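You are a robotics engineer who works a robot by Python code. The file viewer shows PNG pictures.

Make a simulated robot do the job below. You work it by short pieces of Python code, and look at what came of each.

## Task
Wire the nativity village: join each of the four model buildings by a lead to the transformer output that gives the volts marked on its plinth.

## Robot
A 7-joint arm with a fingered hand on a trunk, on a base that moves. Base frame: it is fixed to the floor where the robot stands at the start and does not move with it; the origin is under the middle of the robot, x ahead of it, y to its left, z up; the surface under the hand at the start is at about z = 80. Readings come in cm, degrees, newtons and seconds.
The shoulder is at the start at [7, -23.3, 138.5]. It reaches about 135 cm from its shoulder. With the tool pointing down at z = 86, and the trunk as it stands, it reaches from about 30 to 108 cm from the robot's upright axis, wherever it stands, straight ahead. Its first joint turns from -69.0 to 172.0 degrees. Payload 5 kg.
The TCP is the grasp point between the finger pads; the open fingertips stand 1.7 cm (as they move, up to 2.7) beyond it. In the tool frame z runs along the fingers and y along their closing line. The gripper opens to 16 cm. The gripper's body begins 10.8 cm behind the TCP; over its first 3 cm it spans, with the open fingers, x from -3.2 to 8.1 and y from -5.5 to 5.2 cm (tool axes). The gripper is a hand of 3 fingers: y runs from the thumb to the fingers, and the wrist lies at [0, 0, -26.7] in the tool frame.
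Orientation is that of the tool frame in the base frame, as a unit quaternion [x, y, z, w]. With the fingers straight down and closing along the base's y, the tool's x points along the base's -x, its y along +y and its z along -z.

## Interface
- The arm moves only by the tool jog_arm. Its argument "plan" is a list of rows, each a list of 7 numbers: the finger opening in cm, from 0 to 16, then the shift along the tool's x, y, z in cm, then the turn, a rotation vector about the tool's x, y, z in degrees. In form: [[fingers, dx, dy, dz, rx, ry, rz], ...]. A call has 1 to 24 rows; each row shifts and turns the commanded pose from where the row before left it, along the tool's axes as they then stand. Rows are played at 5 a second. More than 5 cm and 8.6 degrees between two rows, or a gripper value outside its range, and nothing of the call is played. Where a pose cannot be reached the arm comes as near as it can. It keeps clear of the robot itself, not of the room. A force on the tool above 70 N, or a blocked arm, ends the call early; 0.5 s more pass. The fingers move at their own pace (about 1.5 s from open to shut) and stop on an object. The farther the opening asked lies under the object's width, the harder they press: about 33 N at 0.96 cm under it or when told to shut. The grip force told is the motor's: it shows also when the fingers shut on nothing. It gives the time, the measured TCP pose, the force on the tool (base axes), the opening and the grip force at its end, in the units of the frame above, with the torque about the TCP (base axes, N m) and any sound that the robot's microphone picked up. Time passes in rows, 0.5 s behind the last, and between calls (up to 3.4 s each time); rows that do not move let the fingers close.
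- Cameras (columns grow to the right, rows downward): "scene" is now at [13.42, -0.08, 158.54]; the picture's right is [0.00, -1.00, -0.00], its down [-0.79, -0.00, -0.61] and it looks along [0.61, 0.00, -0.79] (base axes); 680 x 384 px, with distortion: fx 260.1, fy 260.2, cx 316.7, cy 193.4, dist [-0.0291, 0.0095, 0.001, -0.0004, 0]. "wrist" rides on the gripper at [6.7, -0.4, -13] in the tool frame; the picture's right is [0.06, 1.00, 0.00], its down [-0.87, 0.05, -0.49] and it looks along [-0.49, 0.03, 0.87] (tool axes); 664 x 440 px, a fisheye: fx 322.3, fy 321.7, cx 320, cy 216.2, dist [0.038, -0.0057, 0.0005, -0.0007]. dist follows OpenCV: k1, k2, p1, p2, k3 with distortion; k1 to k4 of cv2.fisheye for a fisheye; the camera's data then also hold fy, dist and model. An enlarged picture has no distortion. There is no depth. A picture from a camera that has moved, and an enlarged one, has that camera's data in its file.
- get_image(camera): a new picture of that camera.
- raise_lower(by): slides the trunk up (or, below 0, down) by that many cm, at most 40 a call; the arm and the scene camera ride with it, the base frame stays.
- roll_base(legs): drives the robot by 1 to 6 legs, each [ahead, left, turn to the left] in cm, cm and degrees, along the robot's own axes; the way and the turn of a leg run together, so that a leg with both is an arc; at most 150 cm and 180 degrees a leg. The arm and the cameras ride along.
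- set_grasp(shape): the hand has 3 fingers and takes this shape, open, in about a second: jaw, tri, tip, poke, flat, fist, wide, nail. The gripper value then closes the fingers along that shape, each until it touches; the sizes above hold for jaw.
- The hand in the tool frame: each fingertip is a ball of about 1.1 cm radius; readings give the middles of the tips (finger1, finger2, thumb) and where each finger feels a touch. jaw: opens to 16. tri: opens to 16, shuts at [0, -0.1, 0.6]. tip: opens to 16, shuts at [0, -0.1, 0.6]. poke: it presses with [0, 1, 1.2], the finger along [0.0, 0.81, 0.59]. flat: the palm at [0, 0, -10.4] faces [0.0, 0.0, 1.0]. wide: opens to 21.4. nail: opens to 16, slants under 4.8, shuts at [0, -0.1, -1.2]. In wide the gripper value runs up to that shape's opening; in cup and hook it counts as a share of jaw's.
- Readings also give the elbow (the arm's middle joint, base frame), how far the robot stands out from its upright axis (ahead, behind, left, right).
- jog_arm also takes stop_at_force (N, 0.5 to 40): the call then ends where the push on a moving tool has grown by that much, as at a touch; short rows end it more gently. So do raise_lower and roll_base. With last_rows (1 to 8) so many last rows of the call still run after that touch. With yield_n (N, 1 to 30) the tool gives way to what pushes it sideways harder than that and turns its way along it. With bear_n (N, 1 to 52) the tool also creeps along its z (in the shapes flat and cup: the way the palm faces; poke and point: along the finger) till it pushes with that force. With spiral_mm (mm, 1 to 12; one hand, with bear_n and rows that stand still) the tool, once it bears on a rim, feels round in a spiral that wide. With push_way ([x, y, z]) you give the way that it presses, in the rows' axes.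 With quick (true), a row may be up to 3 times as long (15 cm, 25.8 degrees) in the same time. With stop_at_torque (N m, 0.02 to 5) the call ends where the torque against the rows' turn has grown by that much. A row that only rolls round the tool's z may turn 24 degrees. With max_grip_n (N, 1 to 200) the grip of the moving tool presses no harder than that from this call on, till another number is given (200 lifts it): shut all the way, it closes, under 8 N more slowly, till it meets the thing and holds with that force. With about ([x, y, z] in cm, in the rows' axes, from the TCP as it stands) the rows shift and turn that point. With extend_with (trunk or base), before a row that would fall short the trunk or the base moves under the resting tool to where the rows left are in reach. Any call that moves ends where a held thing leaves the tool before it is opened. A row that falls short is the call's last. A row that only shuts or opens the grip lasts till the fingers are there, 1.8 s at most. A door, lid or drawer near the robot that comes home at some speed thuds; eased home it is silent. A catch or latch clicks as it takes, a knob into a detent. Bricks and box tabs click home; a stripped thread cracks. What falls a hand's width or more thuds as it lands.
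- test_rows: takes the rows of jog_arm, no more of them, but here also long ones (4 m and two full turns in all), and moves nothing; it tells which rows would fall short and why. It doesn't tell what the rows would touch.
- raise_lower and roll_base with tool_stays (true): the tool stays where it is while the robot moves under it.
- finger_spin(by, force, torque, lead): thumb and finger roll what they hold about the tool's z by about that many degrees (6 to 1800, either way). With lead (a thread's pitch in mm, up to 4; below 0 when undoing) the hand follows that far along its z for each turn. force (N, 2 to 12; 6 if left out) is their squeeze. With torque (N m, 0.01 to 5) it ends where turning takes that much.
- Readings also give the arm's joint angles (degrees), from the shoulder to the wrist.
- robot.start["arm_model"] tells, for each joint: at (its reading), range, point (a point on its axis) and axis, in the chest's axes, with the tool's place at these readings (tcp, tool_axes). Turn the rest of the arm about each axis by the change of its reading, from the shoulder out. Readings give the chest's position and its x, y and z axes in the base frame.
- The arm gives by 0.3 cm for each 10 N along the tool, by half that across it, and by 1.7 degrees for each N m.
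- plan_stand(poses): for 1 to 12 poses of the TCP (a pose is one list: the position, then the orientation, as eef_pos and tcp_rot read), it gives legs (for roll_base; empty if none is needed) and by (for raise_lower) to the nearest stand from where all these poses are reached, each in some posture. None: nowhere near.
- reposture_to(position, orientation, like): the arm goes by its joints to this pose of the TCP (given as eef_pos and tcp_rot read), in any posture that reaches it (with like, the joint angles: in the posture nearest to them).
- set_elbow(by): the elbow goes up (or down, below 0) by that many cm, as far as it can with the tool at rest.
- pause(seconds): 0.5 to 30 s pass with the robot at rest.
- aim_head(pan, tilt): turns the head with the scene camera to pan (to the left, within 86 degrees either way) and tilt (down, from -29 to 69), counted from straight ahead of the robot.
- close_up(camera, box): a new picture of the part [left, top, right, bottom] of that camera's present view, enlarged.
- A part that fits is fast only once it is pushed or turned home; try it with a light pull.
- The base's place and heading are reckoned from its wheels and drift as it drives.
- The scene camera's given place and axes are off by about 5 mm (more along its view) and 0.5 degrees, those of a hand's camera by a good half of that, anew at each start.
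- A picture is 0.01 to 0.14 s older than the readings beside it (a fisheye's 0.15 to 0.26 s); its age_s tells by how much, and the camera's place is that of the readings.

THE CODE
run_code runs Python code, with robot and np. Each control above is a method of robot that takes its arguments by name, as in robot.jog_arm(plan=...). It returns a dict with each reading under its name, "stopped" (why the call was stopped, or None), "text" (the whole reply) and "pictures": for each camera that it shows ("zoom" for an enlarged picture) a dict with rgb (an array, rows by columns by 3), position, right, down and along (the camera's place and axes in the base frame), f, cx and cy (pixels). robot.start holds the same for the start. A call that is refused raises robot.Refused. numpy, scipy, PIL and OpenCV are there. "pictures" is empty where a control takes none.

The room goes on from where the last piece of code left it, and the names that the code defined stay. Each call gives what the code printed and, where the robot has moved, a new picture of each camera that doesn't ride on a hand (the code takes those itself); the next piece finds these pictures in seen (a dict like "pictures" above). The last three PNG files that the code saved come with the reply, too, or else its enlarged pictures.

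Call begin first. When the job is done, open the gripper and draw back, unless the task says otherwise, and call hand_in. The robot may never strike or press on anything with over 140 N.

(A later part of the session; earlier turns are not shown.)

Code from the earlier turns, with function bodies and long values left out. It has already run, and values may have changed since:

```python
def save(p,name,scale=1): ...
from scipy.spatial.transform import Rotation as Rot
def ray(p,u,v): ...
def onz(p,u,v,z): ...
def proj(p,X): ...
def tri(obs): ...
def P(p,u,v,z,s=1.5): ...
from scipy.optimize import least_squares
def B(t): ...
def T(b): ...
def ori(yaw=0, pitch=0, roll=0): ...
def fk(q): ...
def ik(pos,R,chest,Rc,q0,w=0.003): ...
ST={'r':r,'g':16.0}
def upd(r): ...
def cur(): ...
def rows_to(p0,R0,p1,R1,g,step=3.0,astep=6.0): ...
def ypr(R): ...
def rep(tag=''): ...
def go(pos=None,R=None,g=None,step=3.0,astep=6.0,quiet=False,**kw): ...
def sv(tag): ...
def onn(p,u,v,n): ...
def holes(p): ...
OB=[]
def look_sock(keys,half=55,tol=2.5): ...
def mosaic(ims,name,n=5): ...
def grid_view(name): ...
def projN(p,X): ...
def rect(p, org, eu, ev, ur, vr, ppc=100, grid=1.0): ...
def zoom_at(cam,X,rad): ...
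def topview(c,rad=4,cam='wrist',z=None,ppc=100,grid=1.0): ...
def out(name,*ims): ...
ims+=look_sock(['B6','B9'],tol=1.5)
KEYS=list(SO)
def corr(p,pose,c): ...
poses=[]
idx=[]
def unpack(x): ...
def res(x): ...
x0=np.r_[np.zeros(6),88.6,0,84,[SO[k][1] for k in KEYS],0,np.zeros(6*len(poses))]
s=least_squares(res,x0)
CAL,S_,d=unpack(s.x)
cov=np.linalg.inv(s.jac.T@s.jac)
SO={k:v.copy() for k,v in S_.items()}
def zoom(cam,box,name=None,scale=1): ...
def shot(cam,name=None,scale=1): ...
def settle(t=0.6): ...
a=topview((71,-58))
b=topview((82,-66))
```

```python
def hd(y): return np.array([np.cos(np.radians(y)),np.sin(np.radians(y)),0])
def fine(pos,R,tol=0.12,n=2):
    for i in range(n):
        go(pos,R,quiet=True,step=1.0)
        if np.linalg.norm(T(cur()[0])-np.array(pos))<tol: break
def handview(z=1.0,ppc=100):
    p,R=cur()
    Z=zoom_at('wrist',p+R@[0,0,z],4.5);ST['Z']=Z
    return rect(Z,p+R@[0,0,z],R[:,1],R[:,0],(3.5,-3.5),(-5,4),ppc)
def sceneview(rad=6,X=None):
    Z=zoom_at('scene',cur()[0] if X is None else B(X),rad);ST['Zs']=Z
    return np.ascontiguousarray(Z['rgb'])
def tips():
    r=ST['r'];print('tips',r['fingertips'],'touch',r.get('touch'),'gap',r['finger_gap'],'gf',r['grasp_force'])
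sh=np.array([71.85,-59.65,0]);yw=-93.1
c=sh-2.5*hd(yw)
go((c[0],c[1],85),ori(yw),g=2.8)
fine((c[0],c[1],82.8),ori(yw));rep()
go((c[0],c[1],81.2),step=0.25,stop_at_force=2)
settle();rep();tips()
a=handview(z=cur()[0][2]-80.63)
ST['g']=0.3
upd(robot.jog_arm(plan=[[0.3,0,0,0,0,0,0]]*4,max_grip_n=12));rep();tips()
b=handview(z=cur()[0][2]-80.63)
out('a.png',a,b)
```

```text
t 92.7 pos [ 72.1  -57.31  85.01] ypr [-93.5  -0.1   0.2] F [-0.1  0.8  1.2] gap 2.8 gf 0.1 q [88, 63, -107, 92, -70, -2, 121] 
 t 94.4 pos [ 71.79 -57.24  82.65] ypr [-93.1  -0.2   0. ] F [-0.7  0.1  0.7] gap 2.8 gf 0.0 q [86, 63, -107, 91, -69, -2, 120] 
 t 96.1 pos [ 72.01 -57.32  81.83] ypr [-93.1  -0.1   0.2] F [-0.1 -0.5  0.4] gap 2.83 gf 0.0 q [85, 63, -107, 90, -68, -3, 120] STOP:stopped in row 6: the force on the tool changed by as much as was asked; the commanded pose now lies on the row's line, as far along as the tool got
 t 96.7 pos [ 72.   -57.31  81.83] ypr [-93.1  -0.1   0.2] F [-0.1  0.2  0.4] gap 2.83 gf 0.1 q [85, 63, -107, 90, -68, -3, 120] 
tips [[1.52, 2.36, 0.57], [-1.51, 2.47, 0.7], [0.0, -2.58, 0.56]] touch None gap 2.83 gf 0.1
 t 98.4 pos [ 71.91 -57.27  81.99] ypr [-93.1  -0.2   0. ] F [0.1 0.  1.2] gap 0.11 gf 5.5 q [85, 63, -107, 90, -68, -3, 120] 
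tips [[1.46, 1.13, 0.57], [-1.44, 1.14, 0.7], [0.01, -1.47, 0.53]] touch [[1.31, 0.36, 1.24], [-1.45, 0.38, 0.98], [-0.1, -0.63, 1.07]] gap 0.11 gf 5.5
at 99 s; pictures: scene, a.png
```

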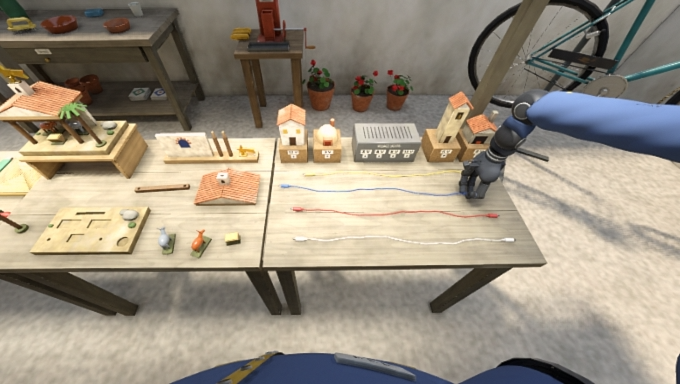

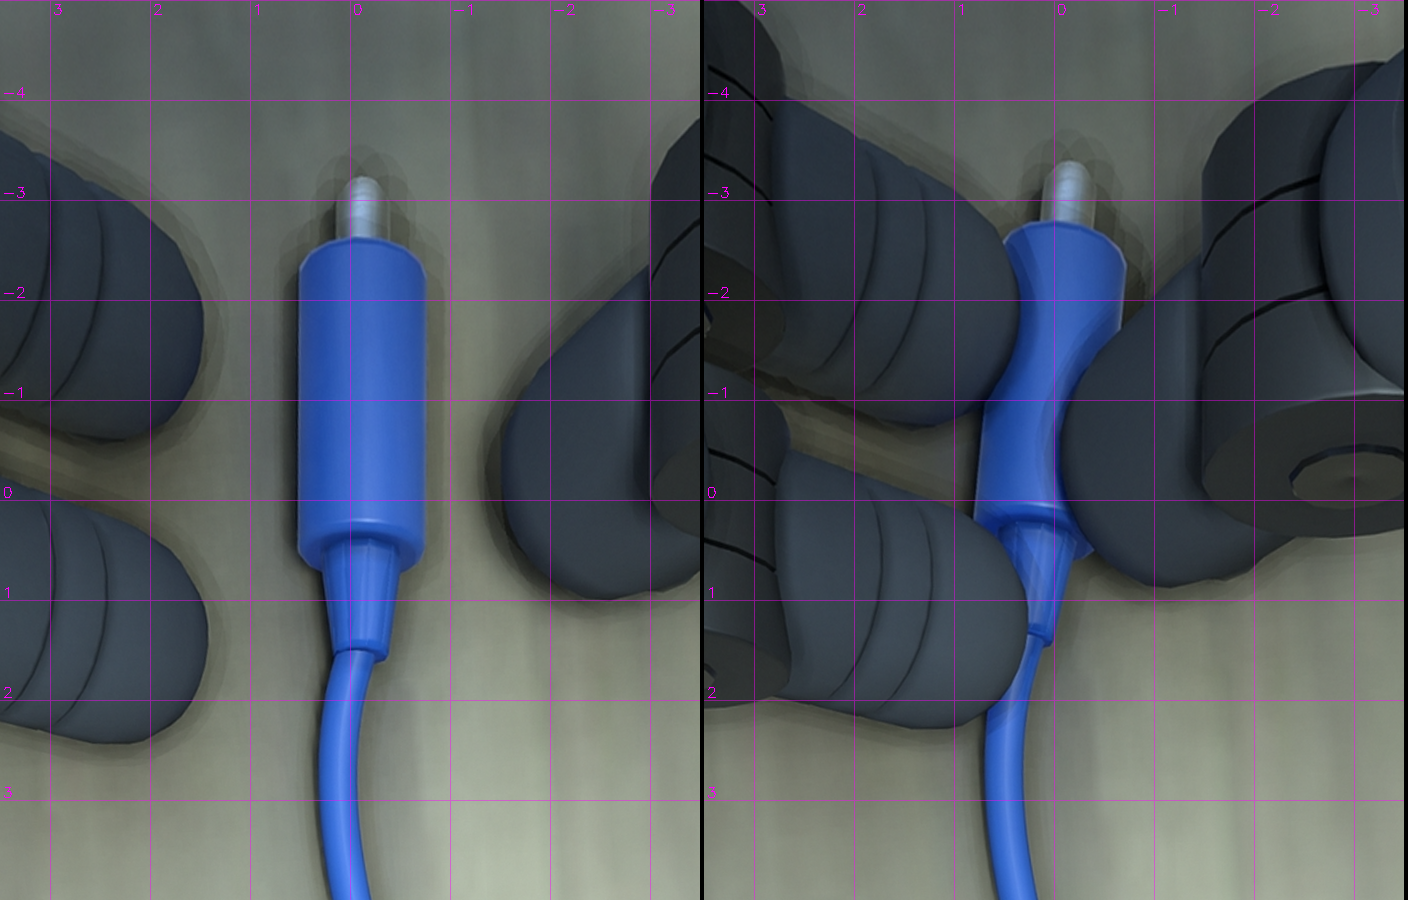

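```python
p=T(cur()[0])
go(p+[0,0,1.0],step=0.3);tips()
a=handview(z=1.3)
go(p+[0,0,4.0],step=0.6);settle();tips()
b=handview(z=1.3)
out('a.png',a,b)
out('b.png',sceneview(7))
```

```text
t 104.0 pos [ 71.94 -57.26  82.71] ypr [-93.1  -0.1   0.2] F [-0.2 -0.6  0.2] gap 0.0 gf 9.7 q [85, 63, -107, 91, -69, -3, 120] STOP:stopped in row 4: the held thing left the tool; the commanded pose is now the measured one
tips [[1.51, 0.58, 0.49], [-1.54, 0.57, 0.46], [0.09, -0.7, 0.32]] touch None gap 0.0 gf 9.7
 t 105.6 pos [ 71.87 -57.13  85.92] ypr [-93.1  -0.1   0.2] F [0.2 0.8 0.8] gap 0.0 gf 11.8 q [87, 64, -105, 92, -72, -2, 120] 
tips [[1.5, 0.52, 0.49], [-1.46, 0.45, 0.55], [0.05, -0.61, 0.29]] touch None gap 0.0 gf 11.6
at 106 s; pictures: scene, a.png, b.png
```

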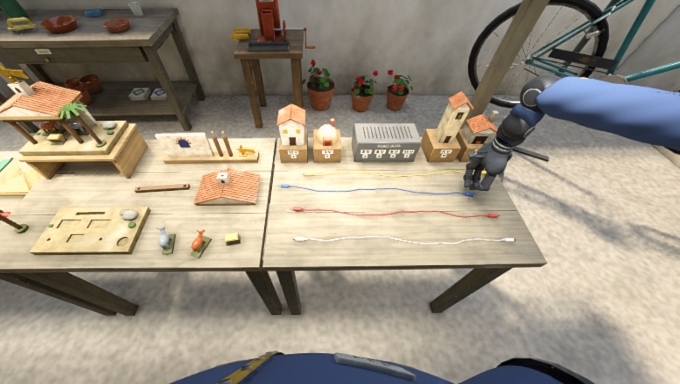

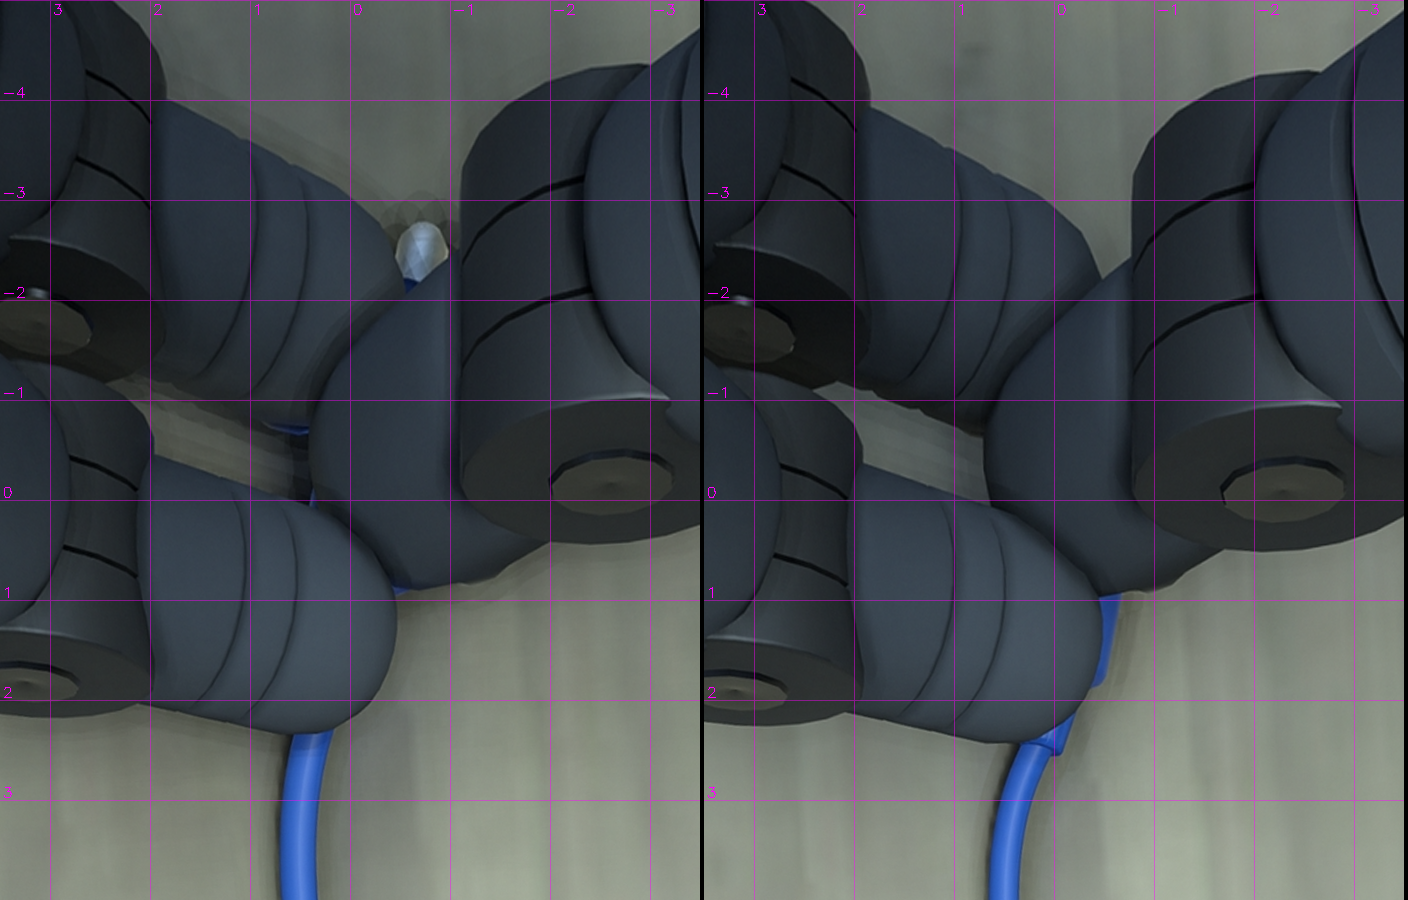

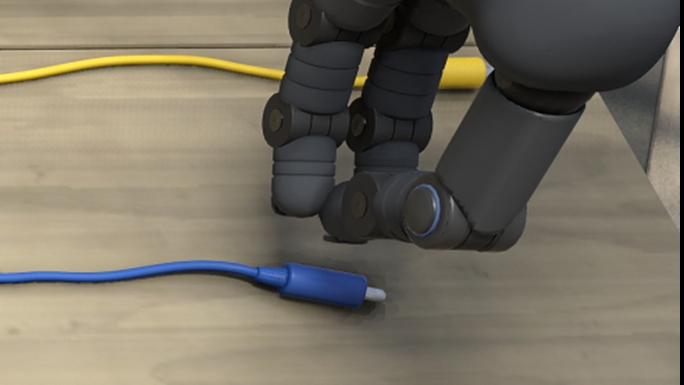

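```python
go((72,-57.5,87),ori(-95),g=4)
upd(robot.set_grasp(shape='nail'));go(g=4.5);settle()
out('a.png',topview((71,-58)))
```

```text
t 106.9 pos [ 71.98 -57.49  87.15] ypr [-94.8  -0.3  -0. ] F [0.  0.5 0. ] gap 2.56 gf 0.0 q [88, 64, -105, 92, -73, -2, 122] 
 t 110.6 pos [ 71.98 -57.49  87.1 ] ypr [-94.8  -0.2   0. ] F [ 0.2 -0.1  0. ] gap 4.64 gf 0.1 q [88, 64, -105, 92, -73, -2, 122]
at 111 s; pictures: scene, a.png
```

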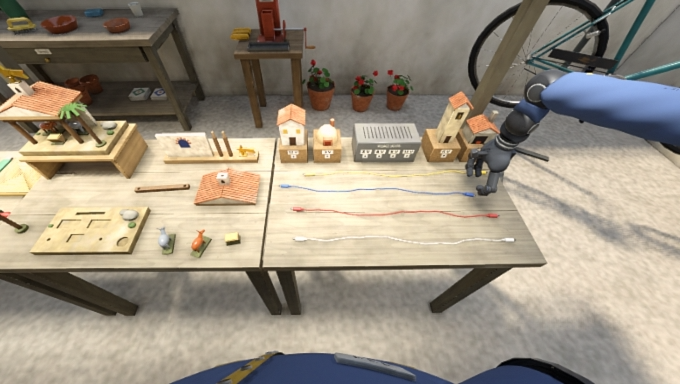

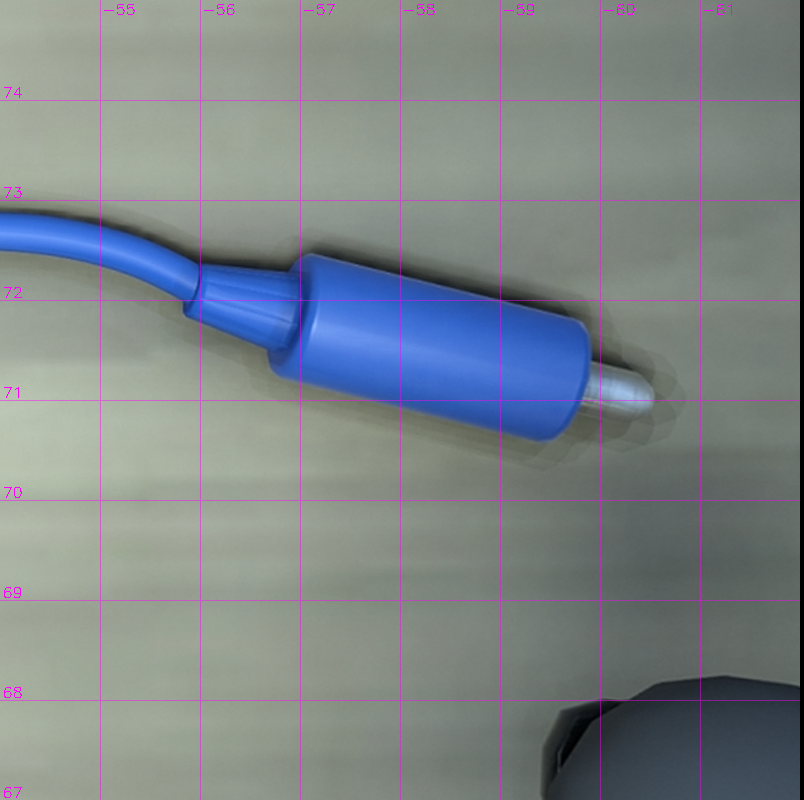

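```python
def hold(n=3,g=None,**kw):
    if g is not None: ST['g']=g
    return upd(robot.jog_arm(plan=[[ST['g'],0,0,0,0,0,0]]*n,**kw))
sh=np.array([71.2,-59.6,0]);yw=-103.5
c=sh-2.5*hd(yw)
go((c[0],c[1],83),ori(yw),g=2.6)
fine((c[0],c[1],81.2),ori(yw));rep()
go((c[0],c[1],79.5),step=0.25,stop_at_force=2.5)
hold(3,bear_n=3);rep();tips()
a=handview(z=cur()[0][2]-80.63)
hold(8,g=0,max_grip_n=5,bear_n=3);rep();tips()
b=handview(z=cur()[0][2]-80.63)
out('a.png',a,b)
out('b.png',sceneview(7))
```

```text
t 112.1 pos [ 71.85 -57.3   82.94] ypr [-103.4    0.     0.2] F [-0.7 -0.3  0.2] gap 2.95 gf 0.1 q [83, 63, -104, 90, -70, -4, 130] 
 t 113.6 pos [ 71.63 -57.14  81.12] ypr [-104.     0.1   -0.5] F [-0.5 -0.2  0.2] gap 2.67 gf 0.2 q [82, 62, -104, 89, -69, -4, 130] 
 t 115.6 pos [ 71.7  -57.11  79.88] ypr [-104.     0.1   -0.5] F [-0.1  0.5 -0.1] gap 2.68 gf 0.1 q [81, 62, -104, 88, -68, -4, 130] STOP:stopped in row 7: the force on the tool changed by as much as was asked; the commanded pose now lies on the row's line, as far along as the tool got
 t 116.5 pos [ 71.7  -57.1   79.85] ypr [-104.     0.1   -0.5] F [ 0.2 -0.2  2.8] gap 2.69 gf 0.0 q [81, 62, -104, 88, -68, -4, 130] 
tips [[1.44, 2.4, -1.21], [-1.43, 2.42, -1.16], [-0.05, -2.49, -1.32]] touch [[1.46, 1.94, -0.3], [-1.51, 1.98, -0.17], [0.02, -2.54, -0.02]] gap 2.69 gf 0.0
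 t 118.5 pos [ 71.71 -57.08  79.89] ypr [-103.9   -0.    -0.3] F [0.6 0.1 3.4] gap 0.49 gf 5.3 q [81, 62, -104, 88, -68, -4, 130] 
tips [[1.45, 0.69, -1.25], [-1.38, 1.34, -1.16], [0.01, -1.84, -1.39]] touch [[1.34, 0.28, -0.44], [-1.65, 0.82, -0.7], [0.02, -0.99, -0.93]] gap 0.49 gf 5.3
at 121 s; pictures: scene, a.png, b.png
```

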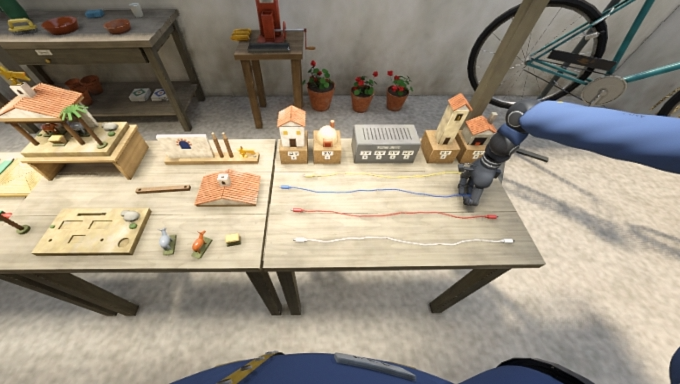

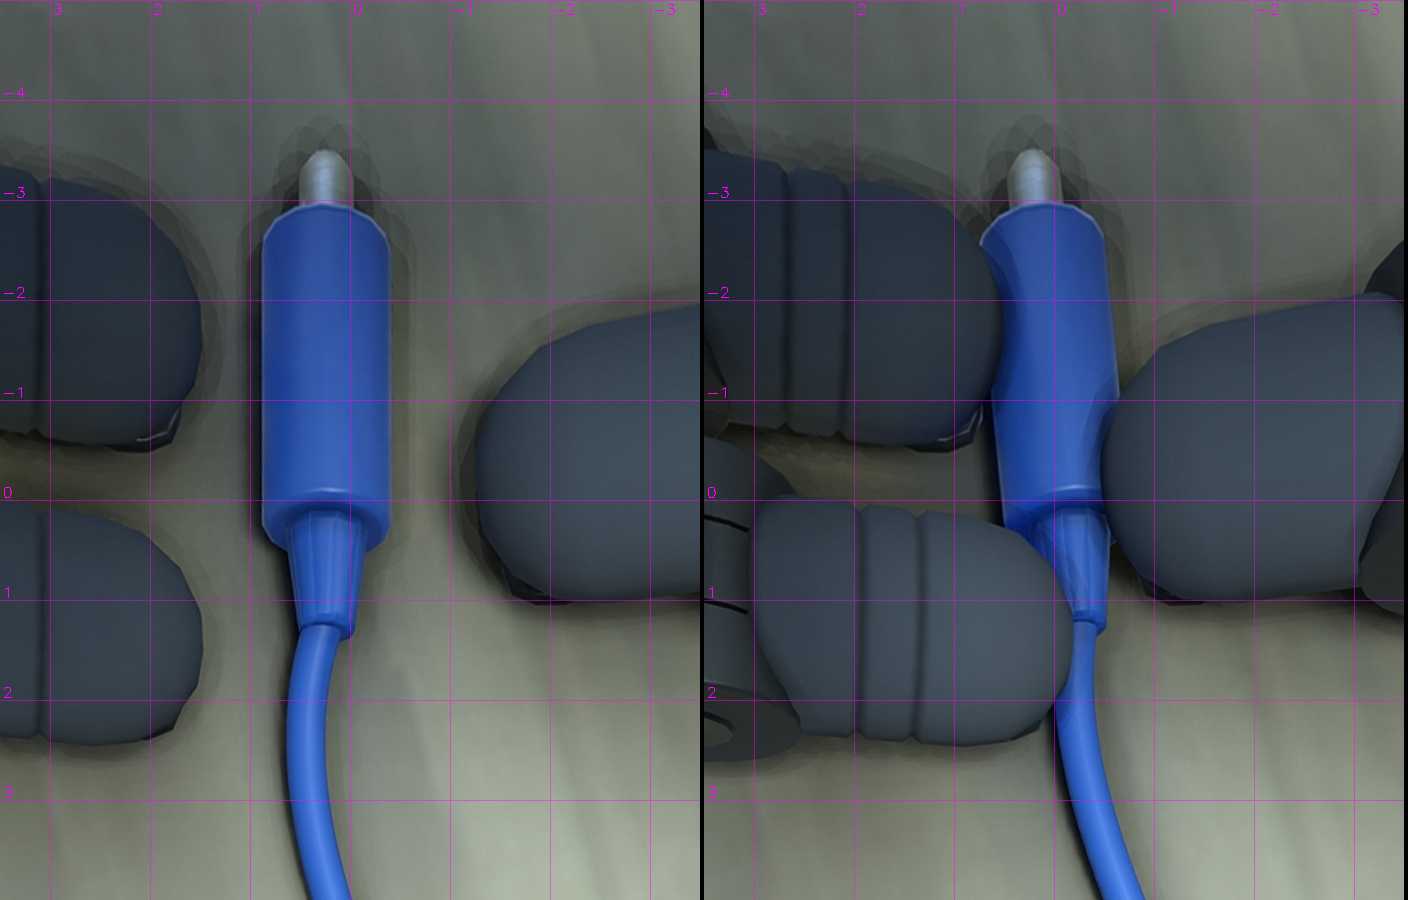

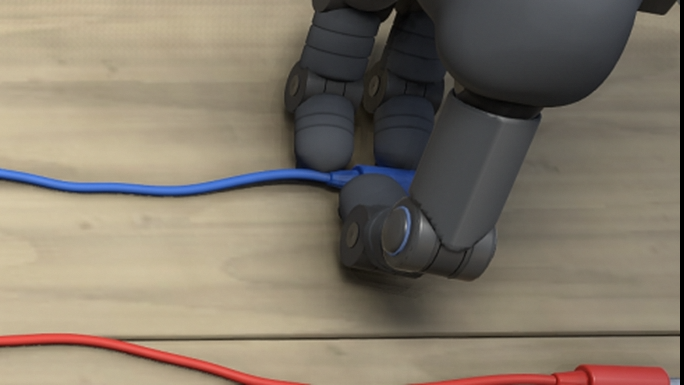

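```python
p=T(cur()[0])
go(p+[0,0,1.0],step=0.4);tips()
a=handview(z=-0.8)
go(p+[0,0,4.0],step=0.8);settle();tips()
b=handview(z=-0.8)
out('a.png',a,b)
out('b.png',sceneview(7))
```

```text
t 125.1 pos [ 71.72 -57.01  80.78] ypr [-103.9   -0.    -0.3] F [0.  0.  0.8] gap 0.49 gf 5.1 q [81, 62, -104, 89, -69, -4, 130] 
tips [[1.56, 0.74, -1.21], [-1.38, 1.34, -1.16], [0.01, -1.72, -1.3]] touch [[1.35, -0.12, -0.91], [-1.61, 0.49, -0.95], [0.06, -0.8, -1.04]] gap 0.49 gf 5.1
 t 127.1 pos [ 71.79 -57.27  83.87] ypr [-103.9   -0.    -0.3] F [ 0.4  0.  -0.4] gap 0.49 gf 5.0 q [83, 63, -102, 90, -71, -4, 130] 
tips [[1.56, 0.74, -1.21], [-1.38, 1.34, -1.16], [0.01, -1.72, -1.3]] touch [[1.33, -0.03, -0.82], [-1.52, 0.47, -0.89], [0.06, -0.79, -1.0]] gap 0.49 gf 5.1
at 130 s; pictures: scene, a.png, b.png
```

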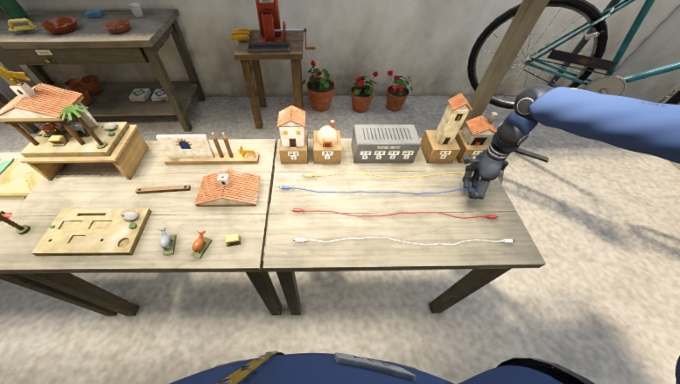

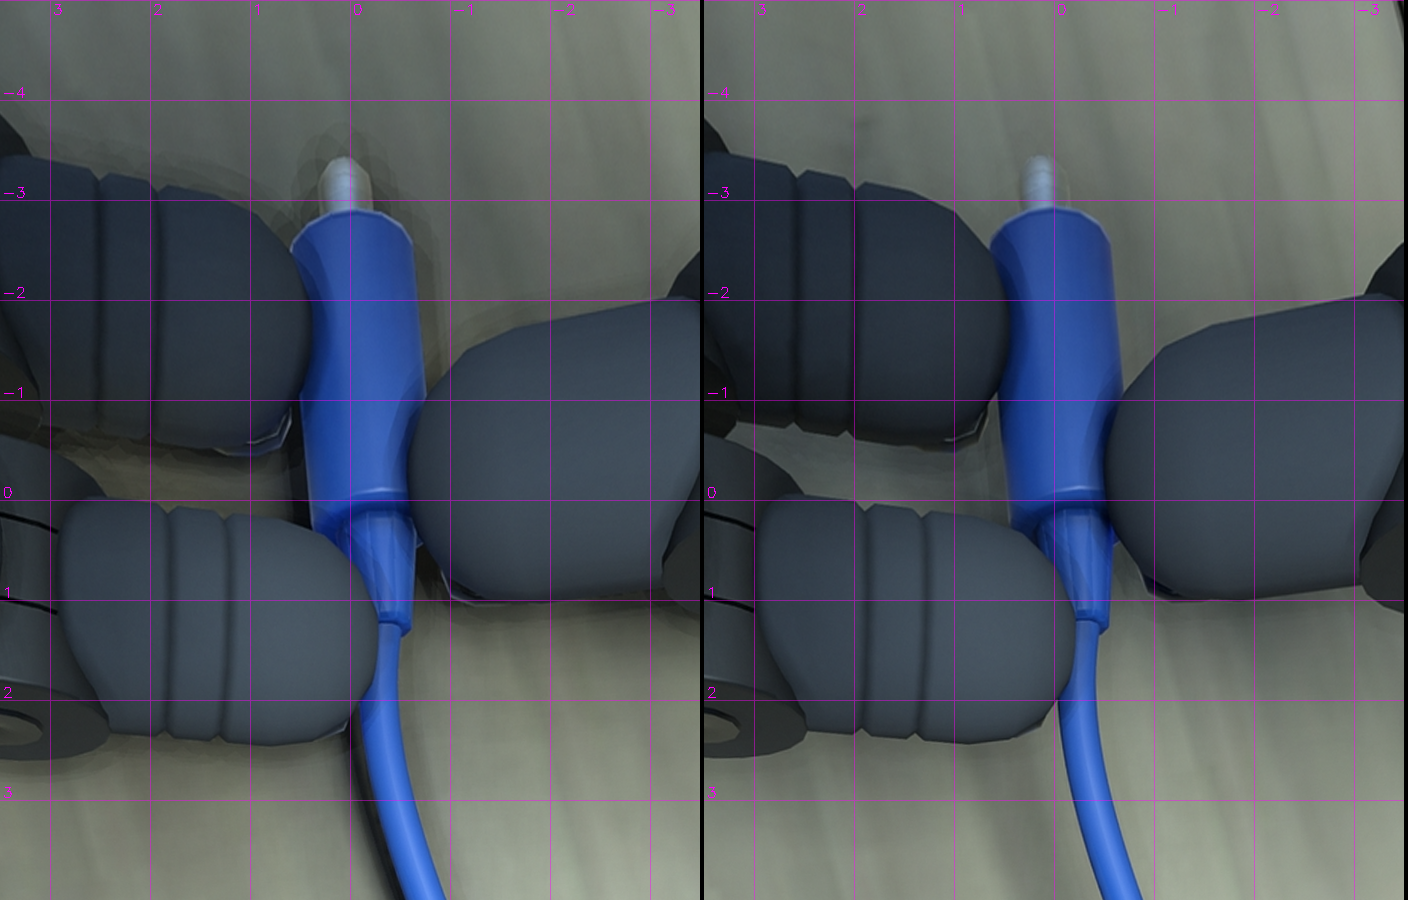

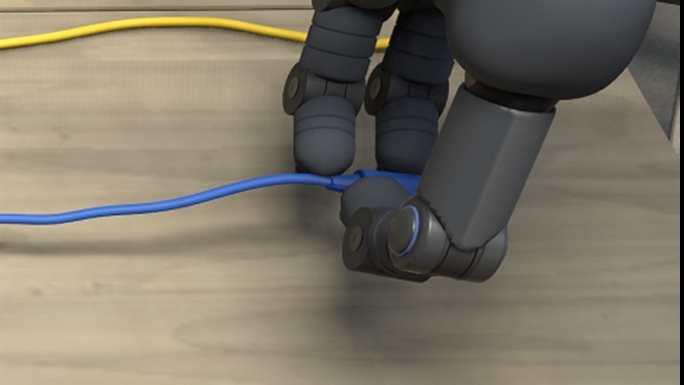

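```python
def putdown():
    p=T(cur()[0])
    go((p[0],p[1],80.9),step=0.8,quiet=True)
    go((p[0],p[1],79.5),step=0.25,stop_at_force=2,quiet=True)
    hold(5,g=2.6)
    go((p[0],p[1],81.6),step=0.6,quiet=True);settle()
putdown();rep()
out('a.png',topview((71,-58)))
```

```text
t 136.5 pos [ 71.77 -57.13  79.97] ypr [-103.9    0.    -0.4] F [-0.7  0.3  0.2] gap 0.48 gf 5.5 q [80, 62, -104, 88, -68, -4, 129] STOP:stopped in row 7: the force on the tool changed by as much as was asked; the commanded pose now lies on the row's line, as far along as the tool got
 t 139.8 pos [ 71.76 -57.3   81.53] ypr [-103.9   -0.    -0.5] F [-0.1  0.3  0.2] gap 2.58 gf 0.0 q [81, 62, -103, 89, -69, -4, 130]
at 140 s; pictures: scene, a.png
```

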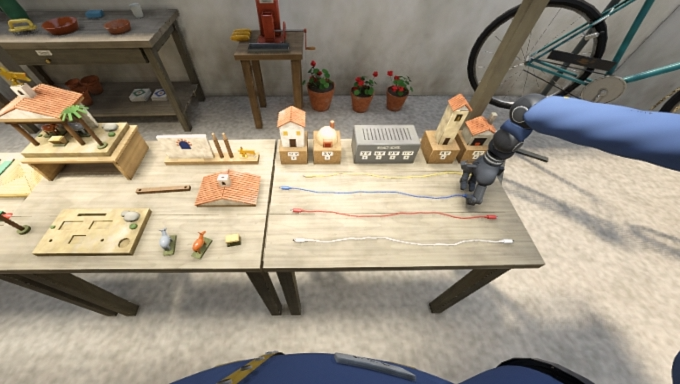

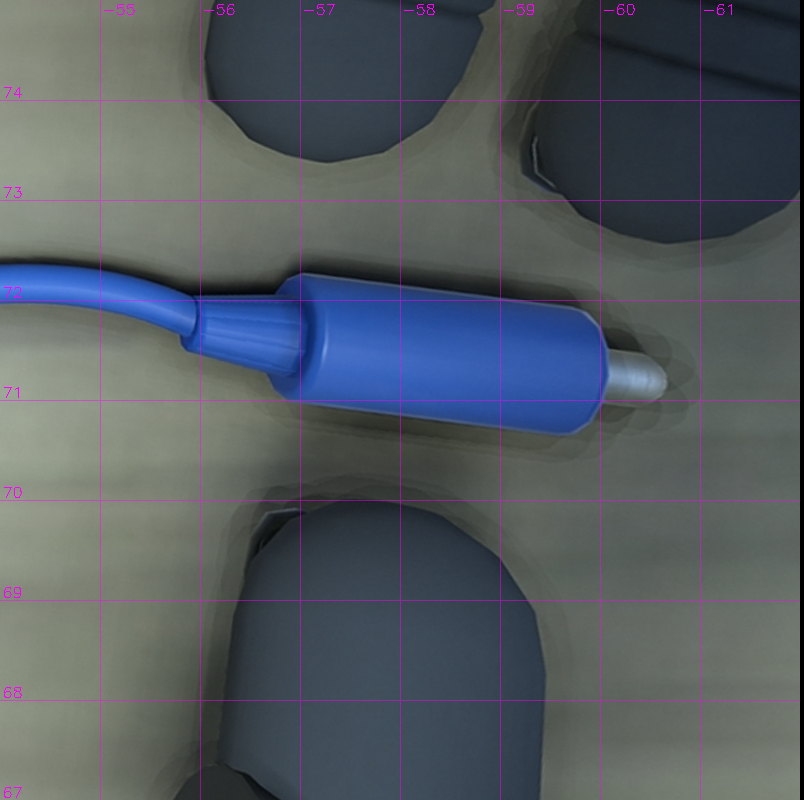

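```python
def pick(sh,rear,psi=10,a=2.6,g=2.6,fn=5,lift=3.5,dy=0.1):
    sh=np.array([sh[0],sh[1],0.]);rear=np.array([rear[0],rear[1],0.])
    d=sh-rear;yw=np.degrees(np.arctan2(d[1],d[0]));print('plug yaw',yw,'len',np.linalg.norm(d))
    c=(sh+rear)/2-(a-1.39)*hd(yw)+dy*hd(yw+90);R=ori(yw+psi)
    go((c[0],c[1],max(82.0,min(T(cur()[0])[2],86))),R,g=g,quiet=True)
    hold(3)
    fine((c[0],c[1],81.1),R,tol=0.1,n=3)
    go((c[0],c[1],79.5),R,step=0.25,stop_at_force=2.5,quiet=True)
    hold(3,bear_n=3);rep('down');print('err',T(cur()[0])[:2]-c[:2])
    a_=handview(z=cur()[0][2]-80.63)
    hold(8,g=0,max_grip_n=fn,bear_n=3);rep('shut');tips()
    p=T(cur()[0])
    go(p+[0,0,1.0],step=0.4,quiet=True)
    go(p+[0,0,lift],step=0.8,quiet=True);settle();rep('up');tips()
    return a_,handview(z=-0.8)
out('a.png',*pick((71.3,-59.74),(71.63,-56.96)))
```

```text
plug yaw -96.76961952762392 len 2.7995178156246845
 t 144.3 pos [ 71.71 -57.13  79.83] ypr [-86.7  -0.    0. ] F [ 0.4 -0.1  0.7] gap 2.61 gf 0.1 q [81, 62, -105, 88, -67, -4, 112] STOP:stopped in row 7: the force on the tool changed by as much as was asked; the commanded pose now lies on the row's line, as far along as the tool got
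down t 145.2 pos [ 71.81 -57.25  79.83] ypr [-86.7  -0.    0. ] F [ 0.  -0.4  2.4] gap 2.68 gf 0.1 q [81, 62, -105, 88, -67, -4, 112] 
err [ 0.11 -0.09]
shut t 147.3 pos [ 71.8  -57.24  79.86] ypr [-86.7  -0.    0. ] F [0.6 0.2 3.4] gap 0.44 gf 5.3 q [81, 62, -105, 88, -67, -4, 112] 
tips [[1.48, 0.69, -1.14], [-1.46, 1.46, -1.24], [0.08, -1.82, -1.31]] touch [[1.3, 0.31, -0.49], [-1.63, 0.69, -0.7], [-0.02, -0.76, -1.04]] gap 0.44 gf 5.3
up t 150.2 pos [ 71.95 -57.1   83.48] ypr [-86.7  -0.    0. ] F [-0.3  0.4  0. ] gap 0.4 gf 5.8 q [83, 63, -103, 90, -71, -4, 113] 
tips [[1.54, 0.74, -1.1], [-1.46, 1.46, -1.24], [0.08, -1.82, -1.31]] touch [[1.21, -0.12, -0.75], [-1.56, 0.39, -0.88], [0.06, -0.78, -1.03]] gap 0.4 gf 5.8
at 150 s; pictures: scene, a.png
```

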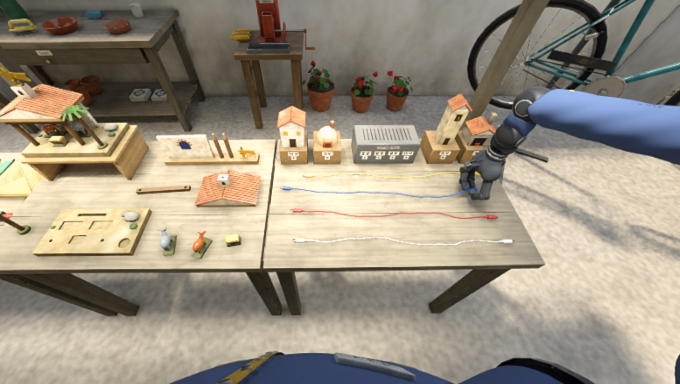

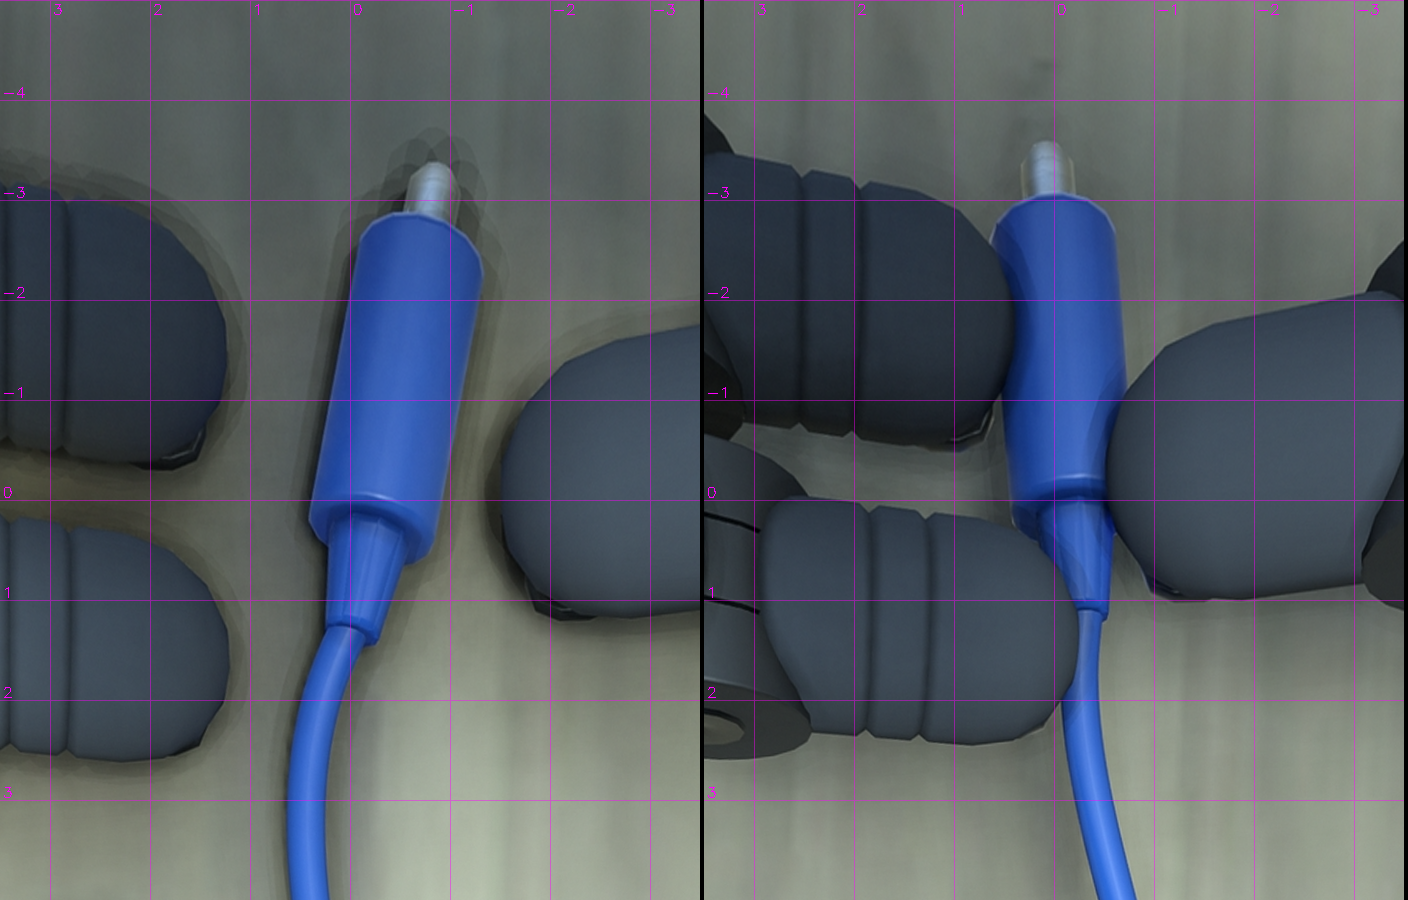

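```python
def plugpose(Z,zt,col):
    pass
p=T(cur()[0])
go((p[0],p[1],80.9),step=0.8,quiet=True)
go((p[0],p[1],79.5),step=0.25,stop_at_force=2,quiet=True)
hold(5,g=2.6);hold(3,bear_n=3)
ims=[]
for g in (1.6,1.15,0.7,0.35):
    hold(5,g=g,max_grip_n=15,bear_n=3);rep(str(g));tips()
    ims.append(handview(z=-0.75,ppc=55))
out('a.png',*ims)
```

```text
t 153.1 pos [ 71.9  -57.21  79.84] ypr [-86.7  -0.    0. ] F [ 0.4 -0.9 -0.9] gap 0.4 gf 5.5 q [81, 62, -105, 88, -67, -4, 112] STOP:stopped in row 6: the force on the tool changed by as much as was asked; the commanded pose now lies on the row's line, as far along as the tool got
1.6 t 157.5 pos [ 71.96 -57.15  79.77] ypr [-86.7  -0.    0. ] F [ 0.2 -0.2  1.8] gap 1.2 gf 1.4 q [81, 62, -105, 88, -67, -4, 112] 
tips [[1.47, 1.54, -1.36], [-1.55, 1.52, -1.24], [0.0, -1.71, -1.49]] touch [[1.5, 1.5, -0.3], [-1.47, 1.19, -0.57], [0.12, -1.58, -0.4]] gap 1.2 gf 1.4
1.15 t 158.9 pos [ 71.89 -57.12  79.82] ypr [-86.7  -0.    0. ] F [ 0.  -0.5  5. ] gap 1.08 gf 0.0 q [81, 62, -105, 88, -67, -4, 112] 
tips [[1.47, 1.65, -1.23], [-1.5, 1.64, -1.19], [-0.06, -1.73, -1.34]] touch [[1.44, 1.63, -0.05], [-1.51, 1.64, -0.04], [-0.02, -1.73, -0.23]] gap 1.08 gf 0.0
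0.7 t 160.7 pos [ 71.95 -57.2   79.89] ypr [-86.7  -0.    0. ] F [0.1 0.  2.6] gap 0.7 gf 1.2 q [81, 62, -105, 88, -67, -4, 112] 
tips [[1.57, 1.29, -1.26], [-1.55, 1.44, -1.18], [-0.08, -1.52, -1.37]] touch [[1.47, 1.3, -0.18], [-1.35, 0.78, -0.89], [-0.15, -0.71, -0.72]] gap 0.7 gf 1.2
0.35 t 162.1 pos [ 71.93 -57.19  79.9 ] ypr [-86.7  -0.    0. ] F [ 0.9 -0.2  3.1] gap 0.59 gf 8.3 q [81, 62, -105, 88, -67, -4, 112] 
tips [[1.57, 1.29, -1.26], [-1.49, 1.25, -1.16], [0.08, -1.33, -1.43]] touch [[1.28, 1.13, -0.52], [-1.38, 0.72, -0.92], [-0.12, -0.5, -1.12]] gap 0.59 gf 8.3
at 162 s; pictures: scene, a.png
```

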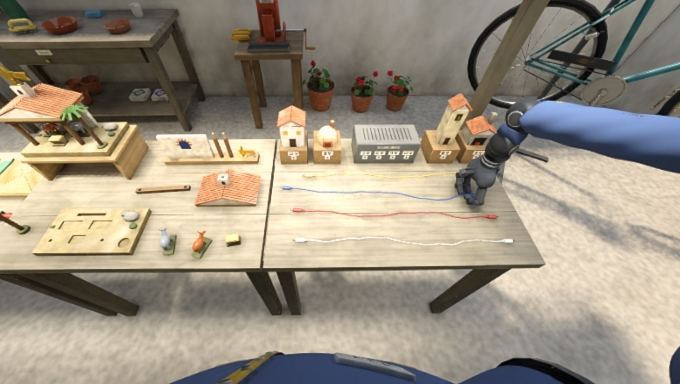

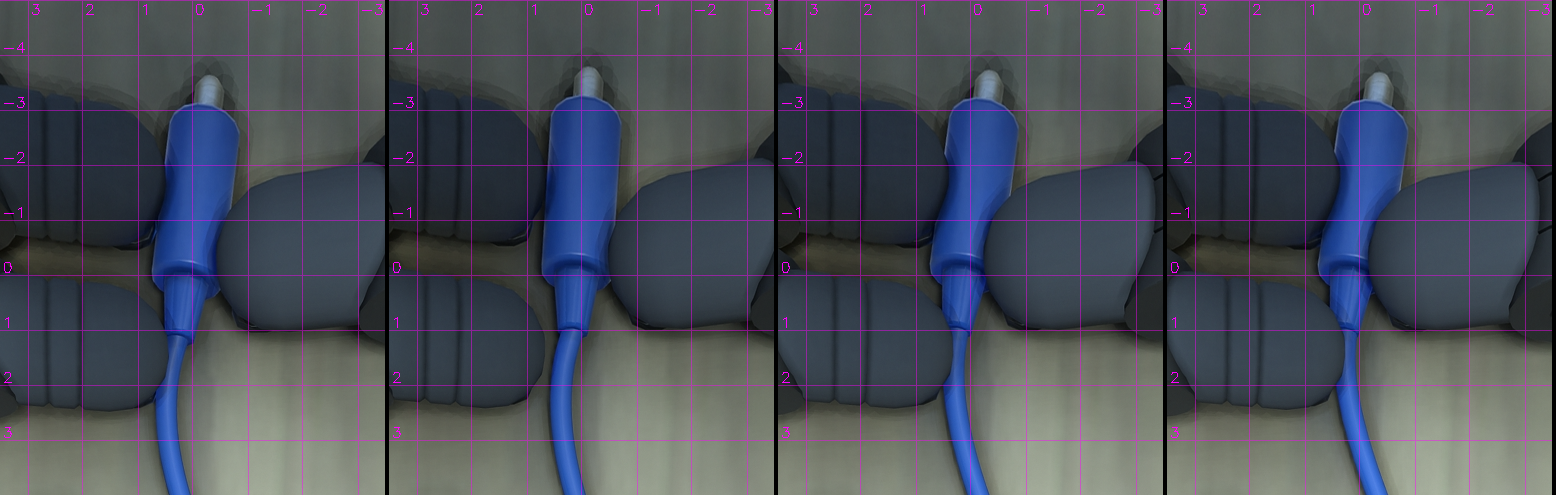

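```python
p=T(cur()[0])
go(p+[0,0,1.0],step=0.4);tips()
go(p+[0,0,4.2],step=0.8);settle();tips()
a=handview(z=-0.75)
s=sceneview(7)
out('a.png',a)
go((p[0]+2,p[1]+6,85),ori(-45),step=1.5,astep=4);settle();tips()
out('a.png',a,handview(z=-0.75))
out('b.png',s,sceneview(7))
```

```text
t 163.2 pos [ 72.13 -57.27  80.79] ypr [-86.7  -0.    0. ] F [-0.7 -0.1 -0.2] gap 0.55 gf 6.6 q [82, 62, -104, 89, -68, -4, 112] 
tips [[1.57, 1.29, -1.26], [-1.49, 1.25, -1.16], [0.08, -1.33, -1.43]] touch [[1.02, 0.55, -0.93], [-1.32, 0.49, -0.99], [-0.1, -0.5, -0.98]] gap 0.55 gf 6.6
 t 164.7 pos [ 71.75 -57.19  84.  ] ypr [-86.7  -0.    0. ] F [ 0.6  1.1 -0.3] gap 0.52 gf 5.3 q [83, 63, -103, 91, -71, -4, 113] 
tips [[1.57, 1.29, -1.26], [-1.51, 1.36, -1.14], [0.08, -1.33, -1.43]] touch [[1.05, 0.5, -0.96], [-1.35, 0.46, -0.95], [-0.11, -0.58, -0.93]] gap 0.52 gf 5.5
 t 167.9 pos [ 73.93 -51.23  84.82] ypr [-45.2   0.2  -0.2] F [ 0.4 -0.5 -0.4] gap 0.51 gf 5.0 q [88, 58, -108, 92, -70, -3, 78] 
tips [[1.57, 1.29, -1.26], [-1.51, 1.36, -1.14], [0.08, -1.33, -1.43]] touch [[1.0, 0.5, -0.87], [-1.39, 0.53, -0.88], [-0.12, -0.54, -1.03]] gap 0.51 gf 4.9
at 169 s; pictures: scene, a.png, b.png
```

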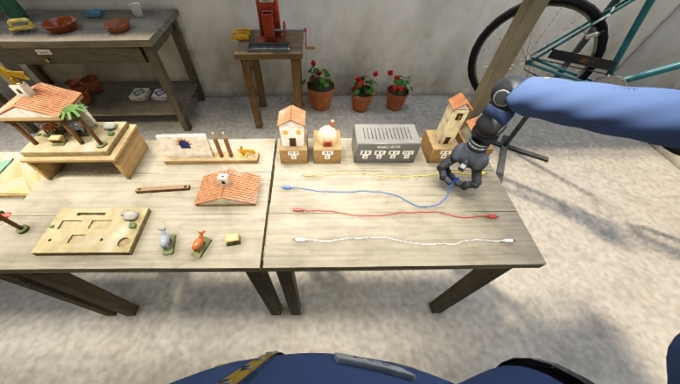

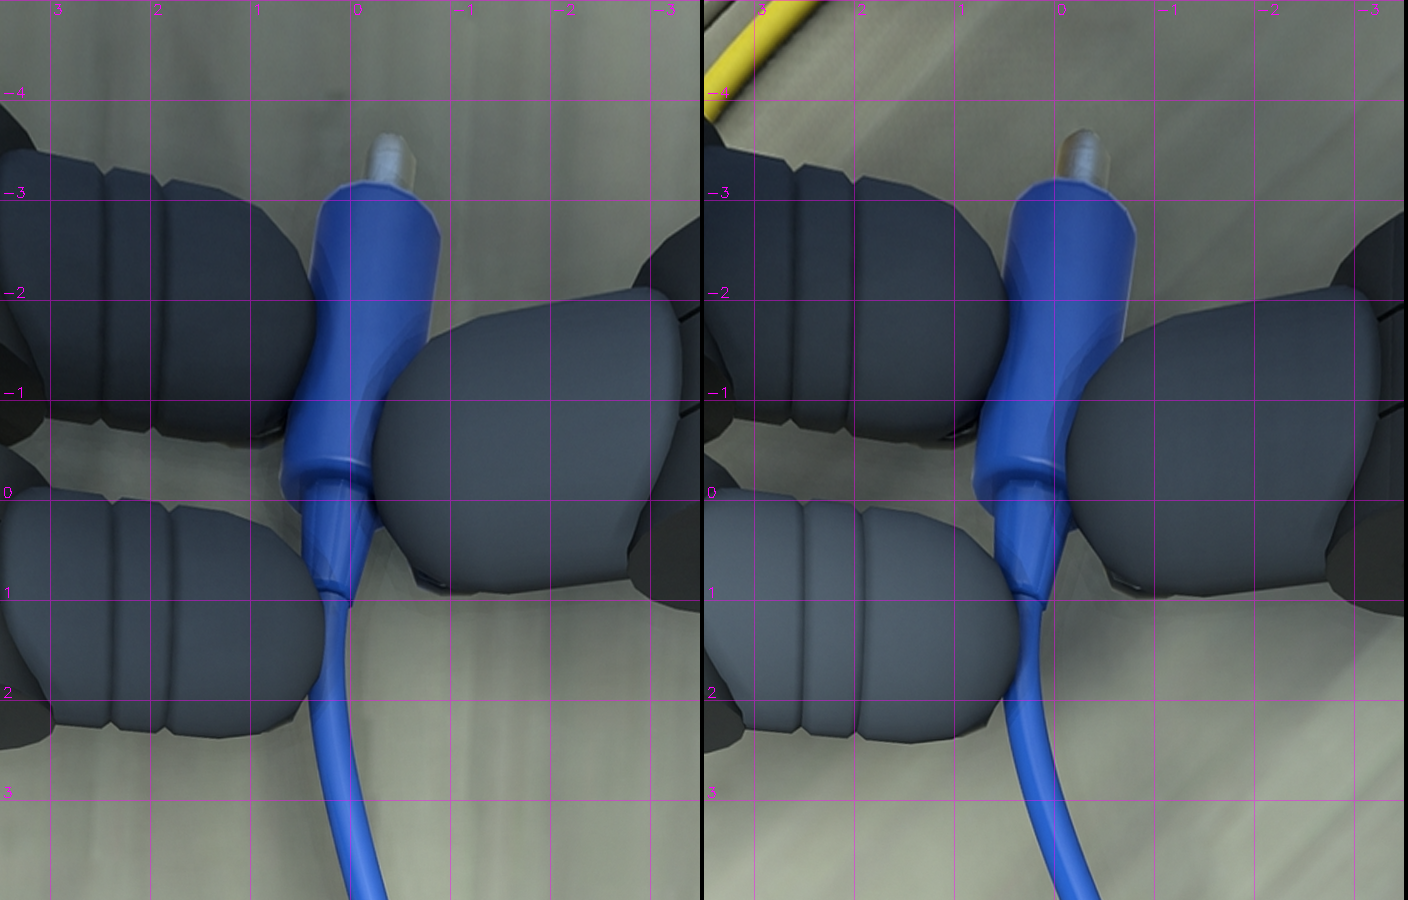

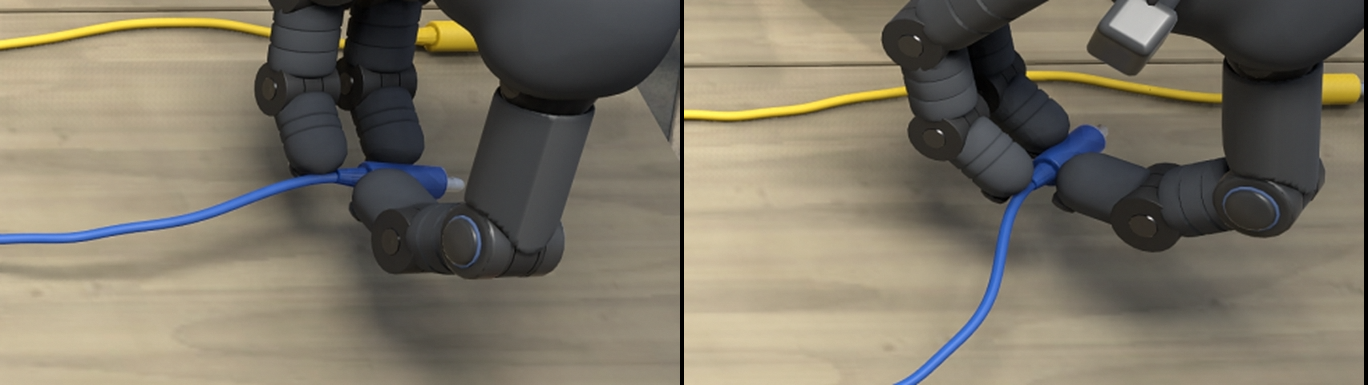

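```python
go((71.5,-56.5,84),ori(-80),step=1.5,astep=4)
putdown()
go((71.5,-56.5,88),step=2)
upd(robot.set_grasp(shape='jaw'));ST['g']=16
go((76,-66,90),ori(0,0),g=7);settle()
out('a.png',topview((81,-67),rad=8,ppc=50))
shot('wrist','b.png',1.5);
```

```text
t 170.8 pos [ 71.6  -56.44  84.03] ypr [-79.8  -0.   -0.2] F [ 0.5 -0.1 -1.3] gap 0.51 gf 5.3 q [84, 63, -104, 92, -71, -4, 107] 
 t 173.9 pos [ 71.59 -56.5   79.91] ypr [-80.2  -0.   -0.2] F [-0.3 -1.1  0.8] gap 0.5 gf 5.7 q [80, 62, -104, 89, -68, -4, 107] STOP:stopped in row 6: the force on the tool changed by as much as was asked; the commanded pose now lies on the row's line, as far along as the tool got
 t 178.6 pos [ 71.44 -56.45  87.92] ypr [-80.3  -0.2   0. ] F [ 0.4 -1.1 -0.4] gap 2.66 gf 0.1 q [85, 64, -100, 93, -75, -3, 108] 
 t 182.7 pos [ 75.98 -65.92  90.04] ypr [ 0.3 -0.3  0.3] F [-0.3 -0.9  0. ] gap 6.97 gf 0.2 q [96, 62, -113, 80, -73, 6, 17]
at 183 s; pictures: scene, a.png, b.png
```

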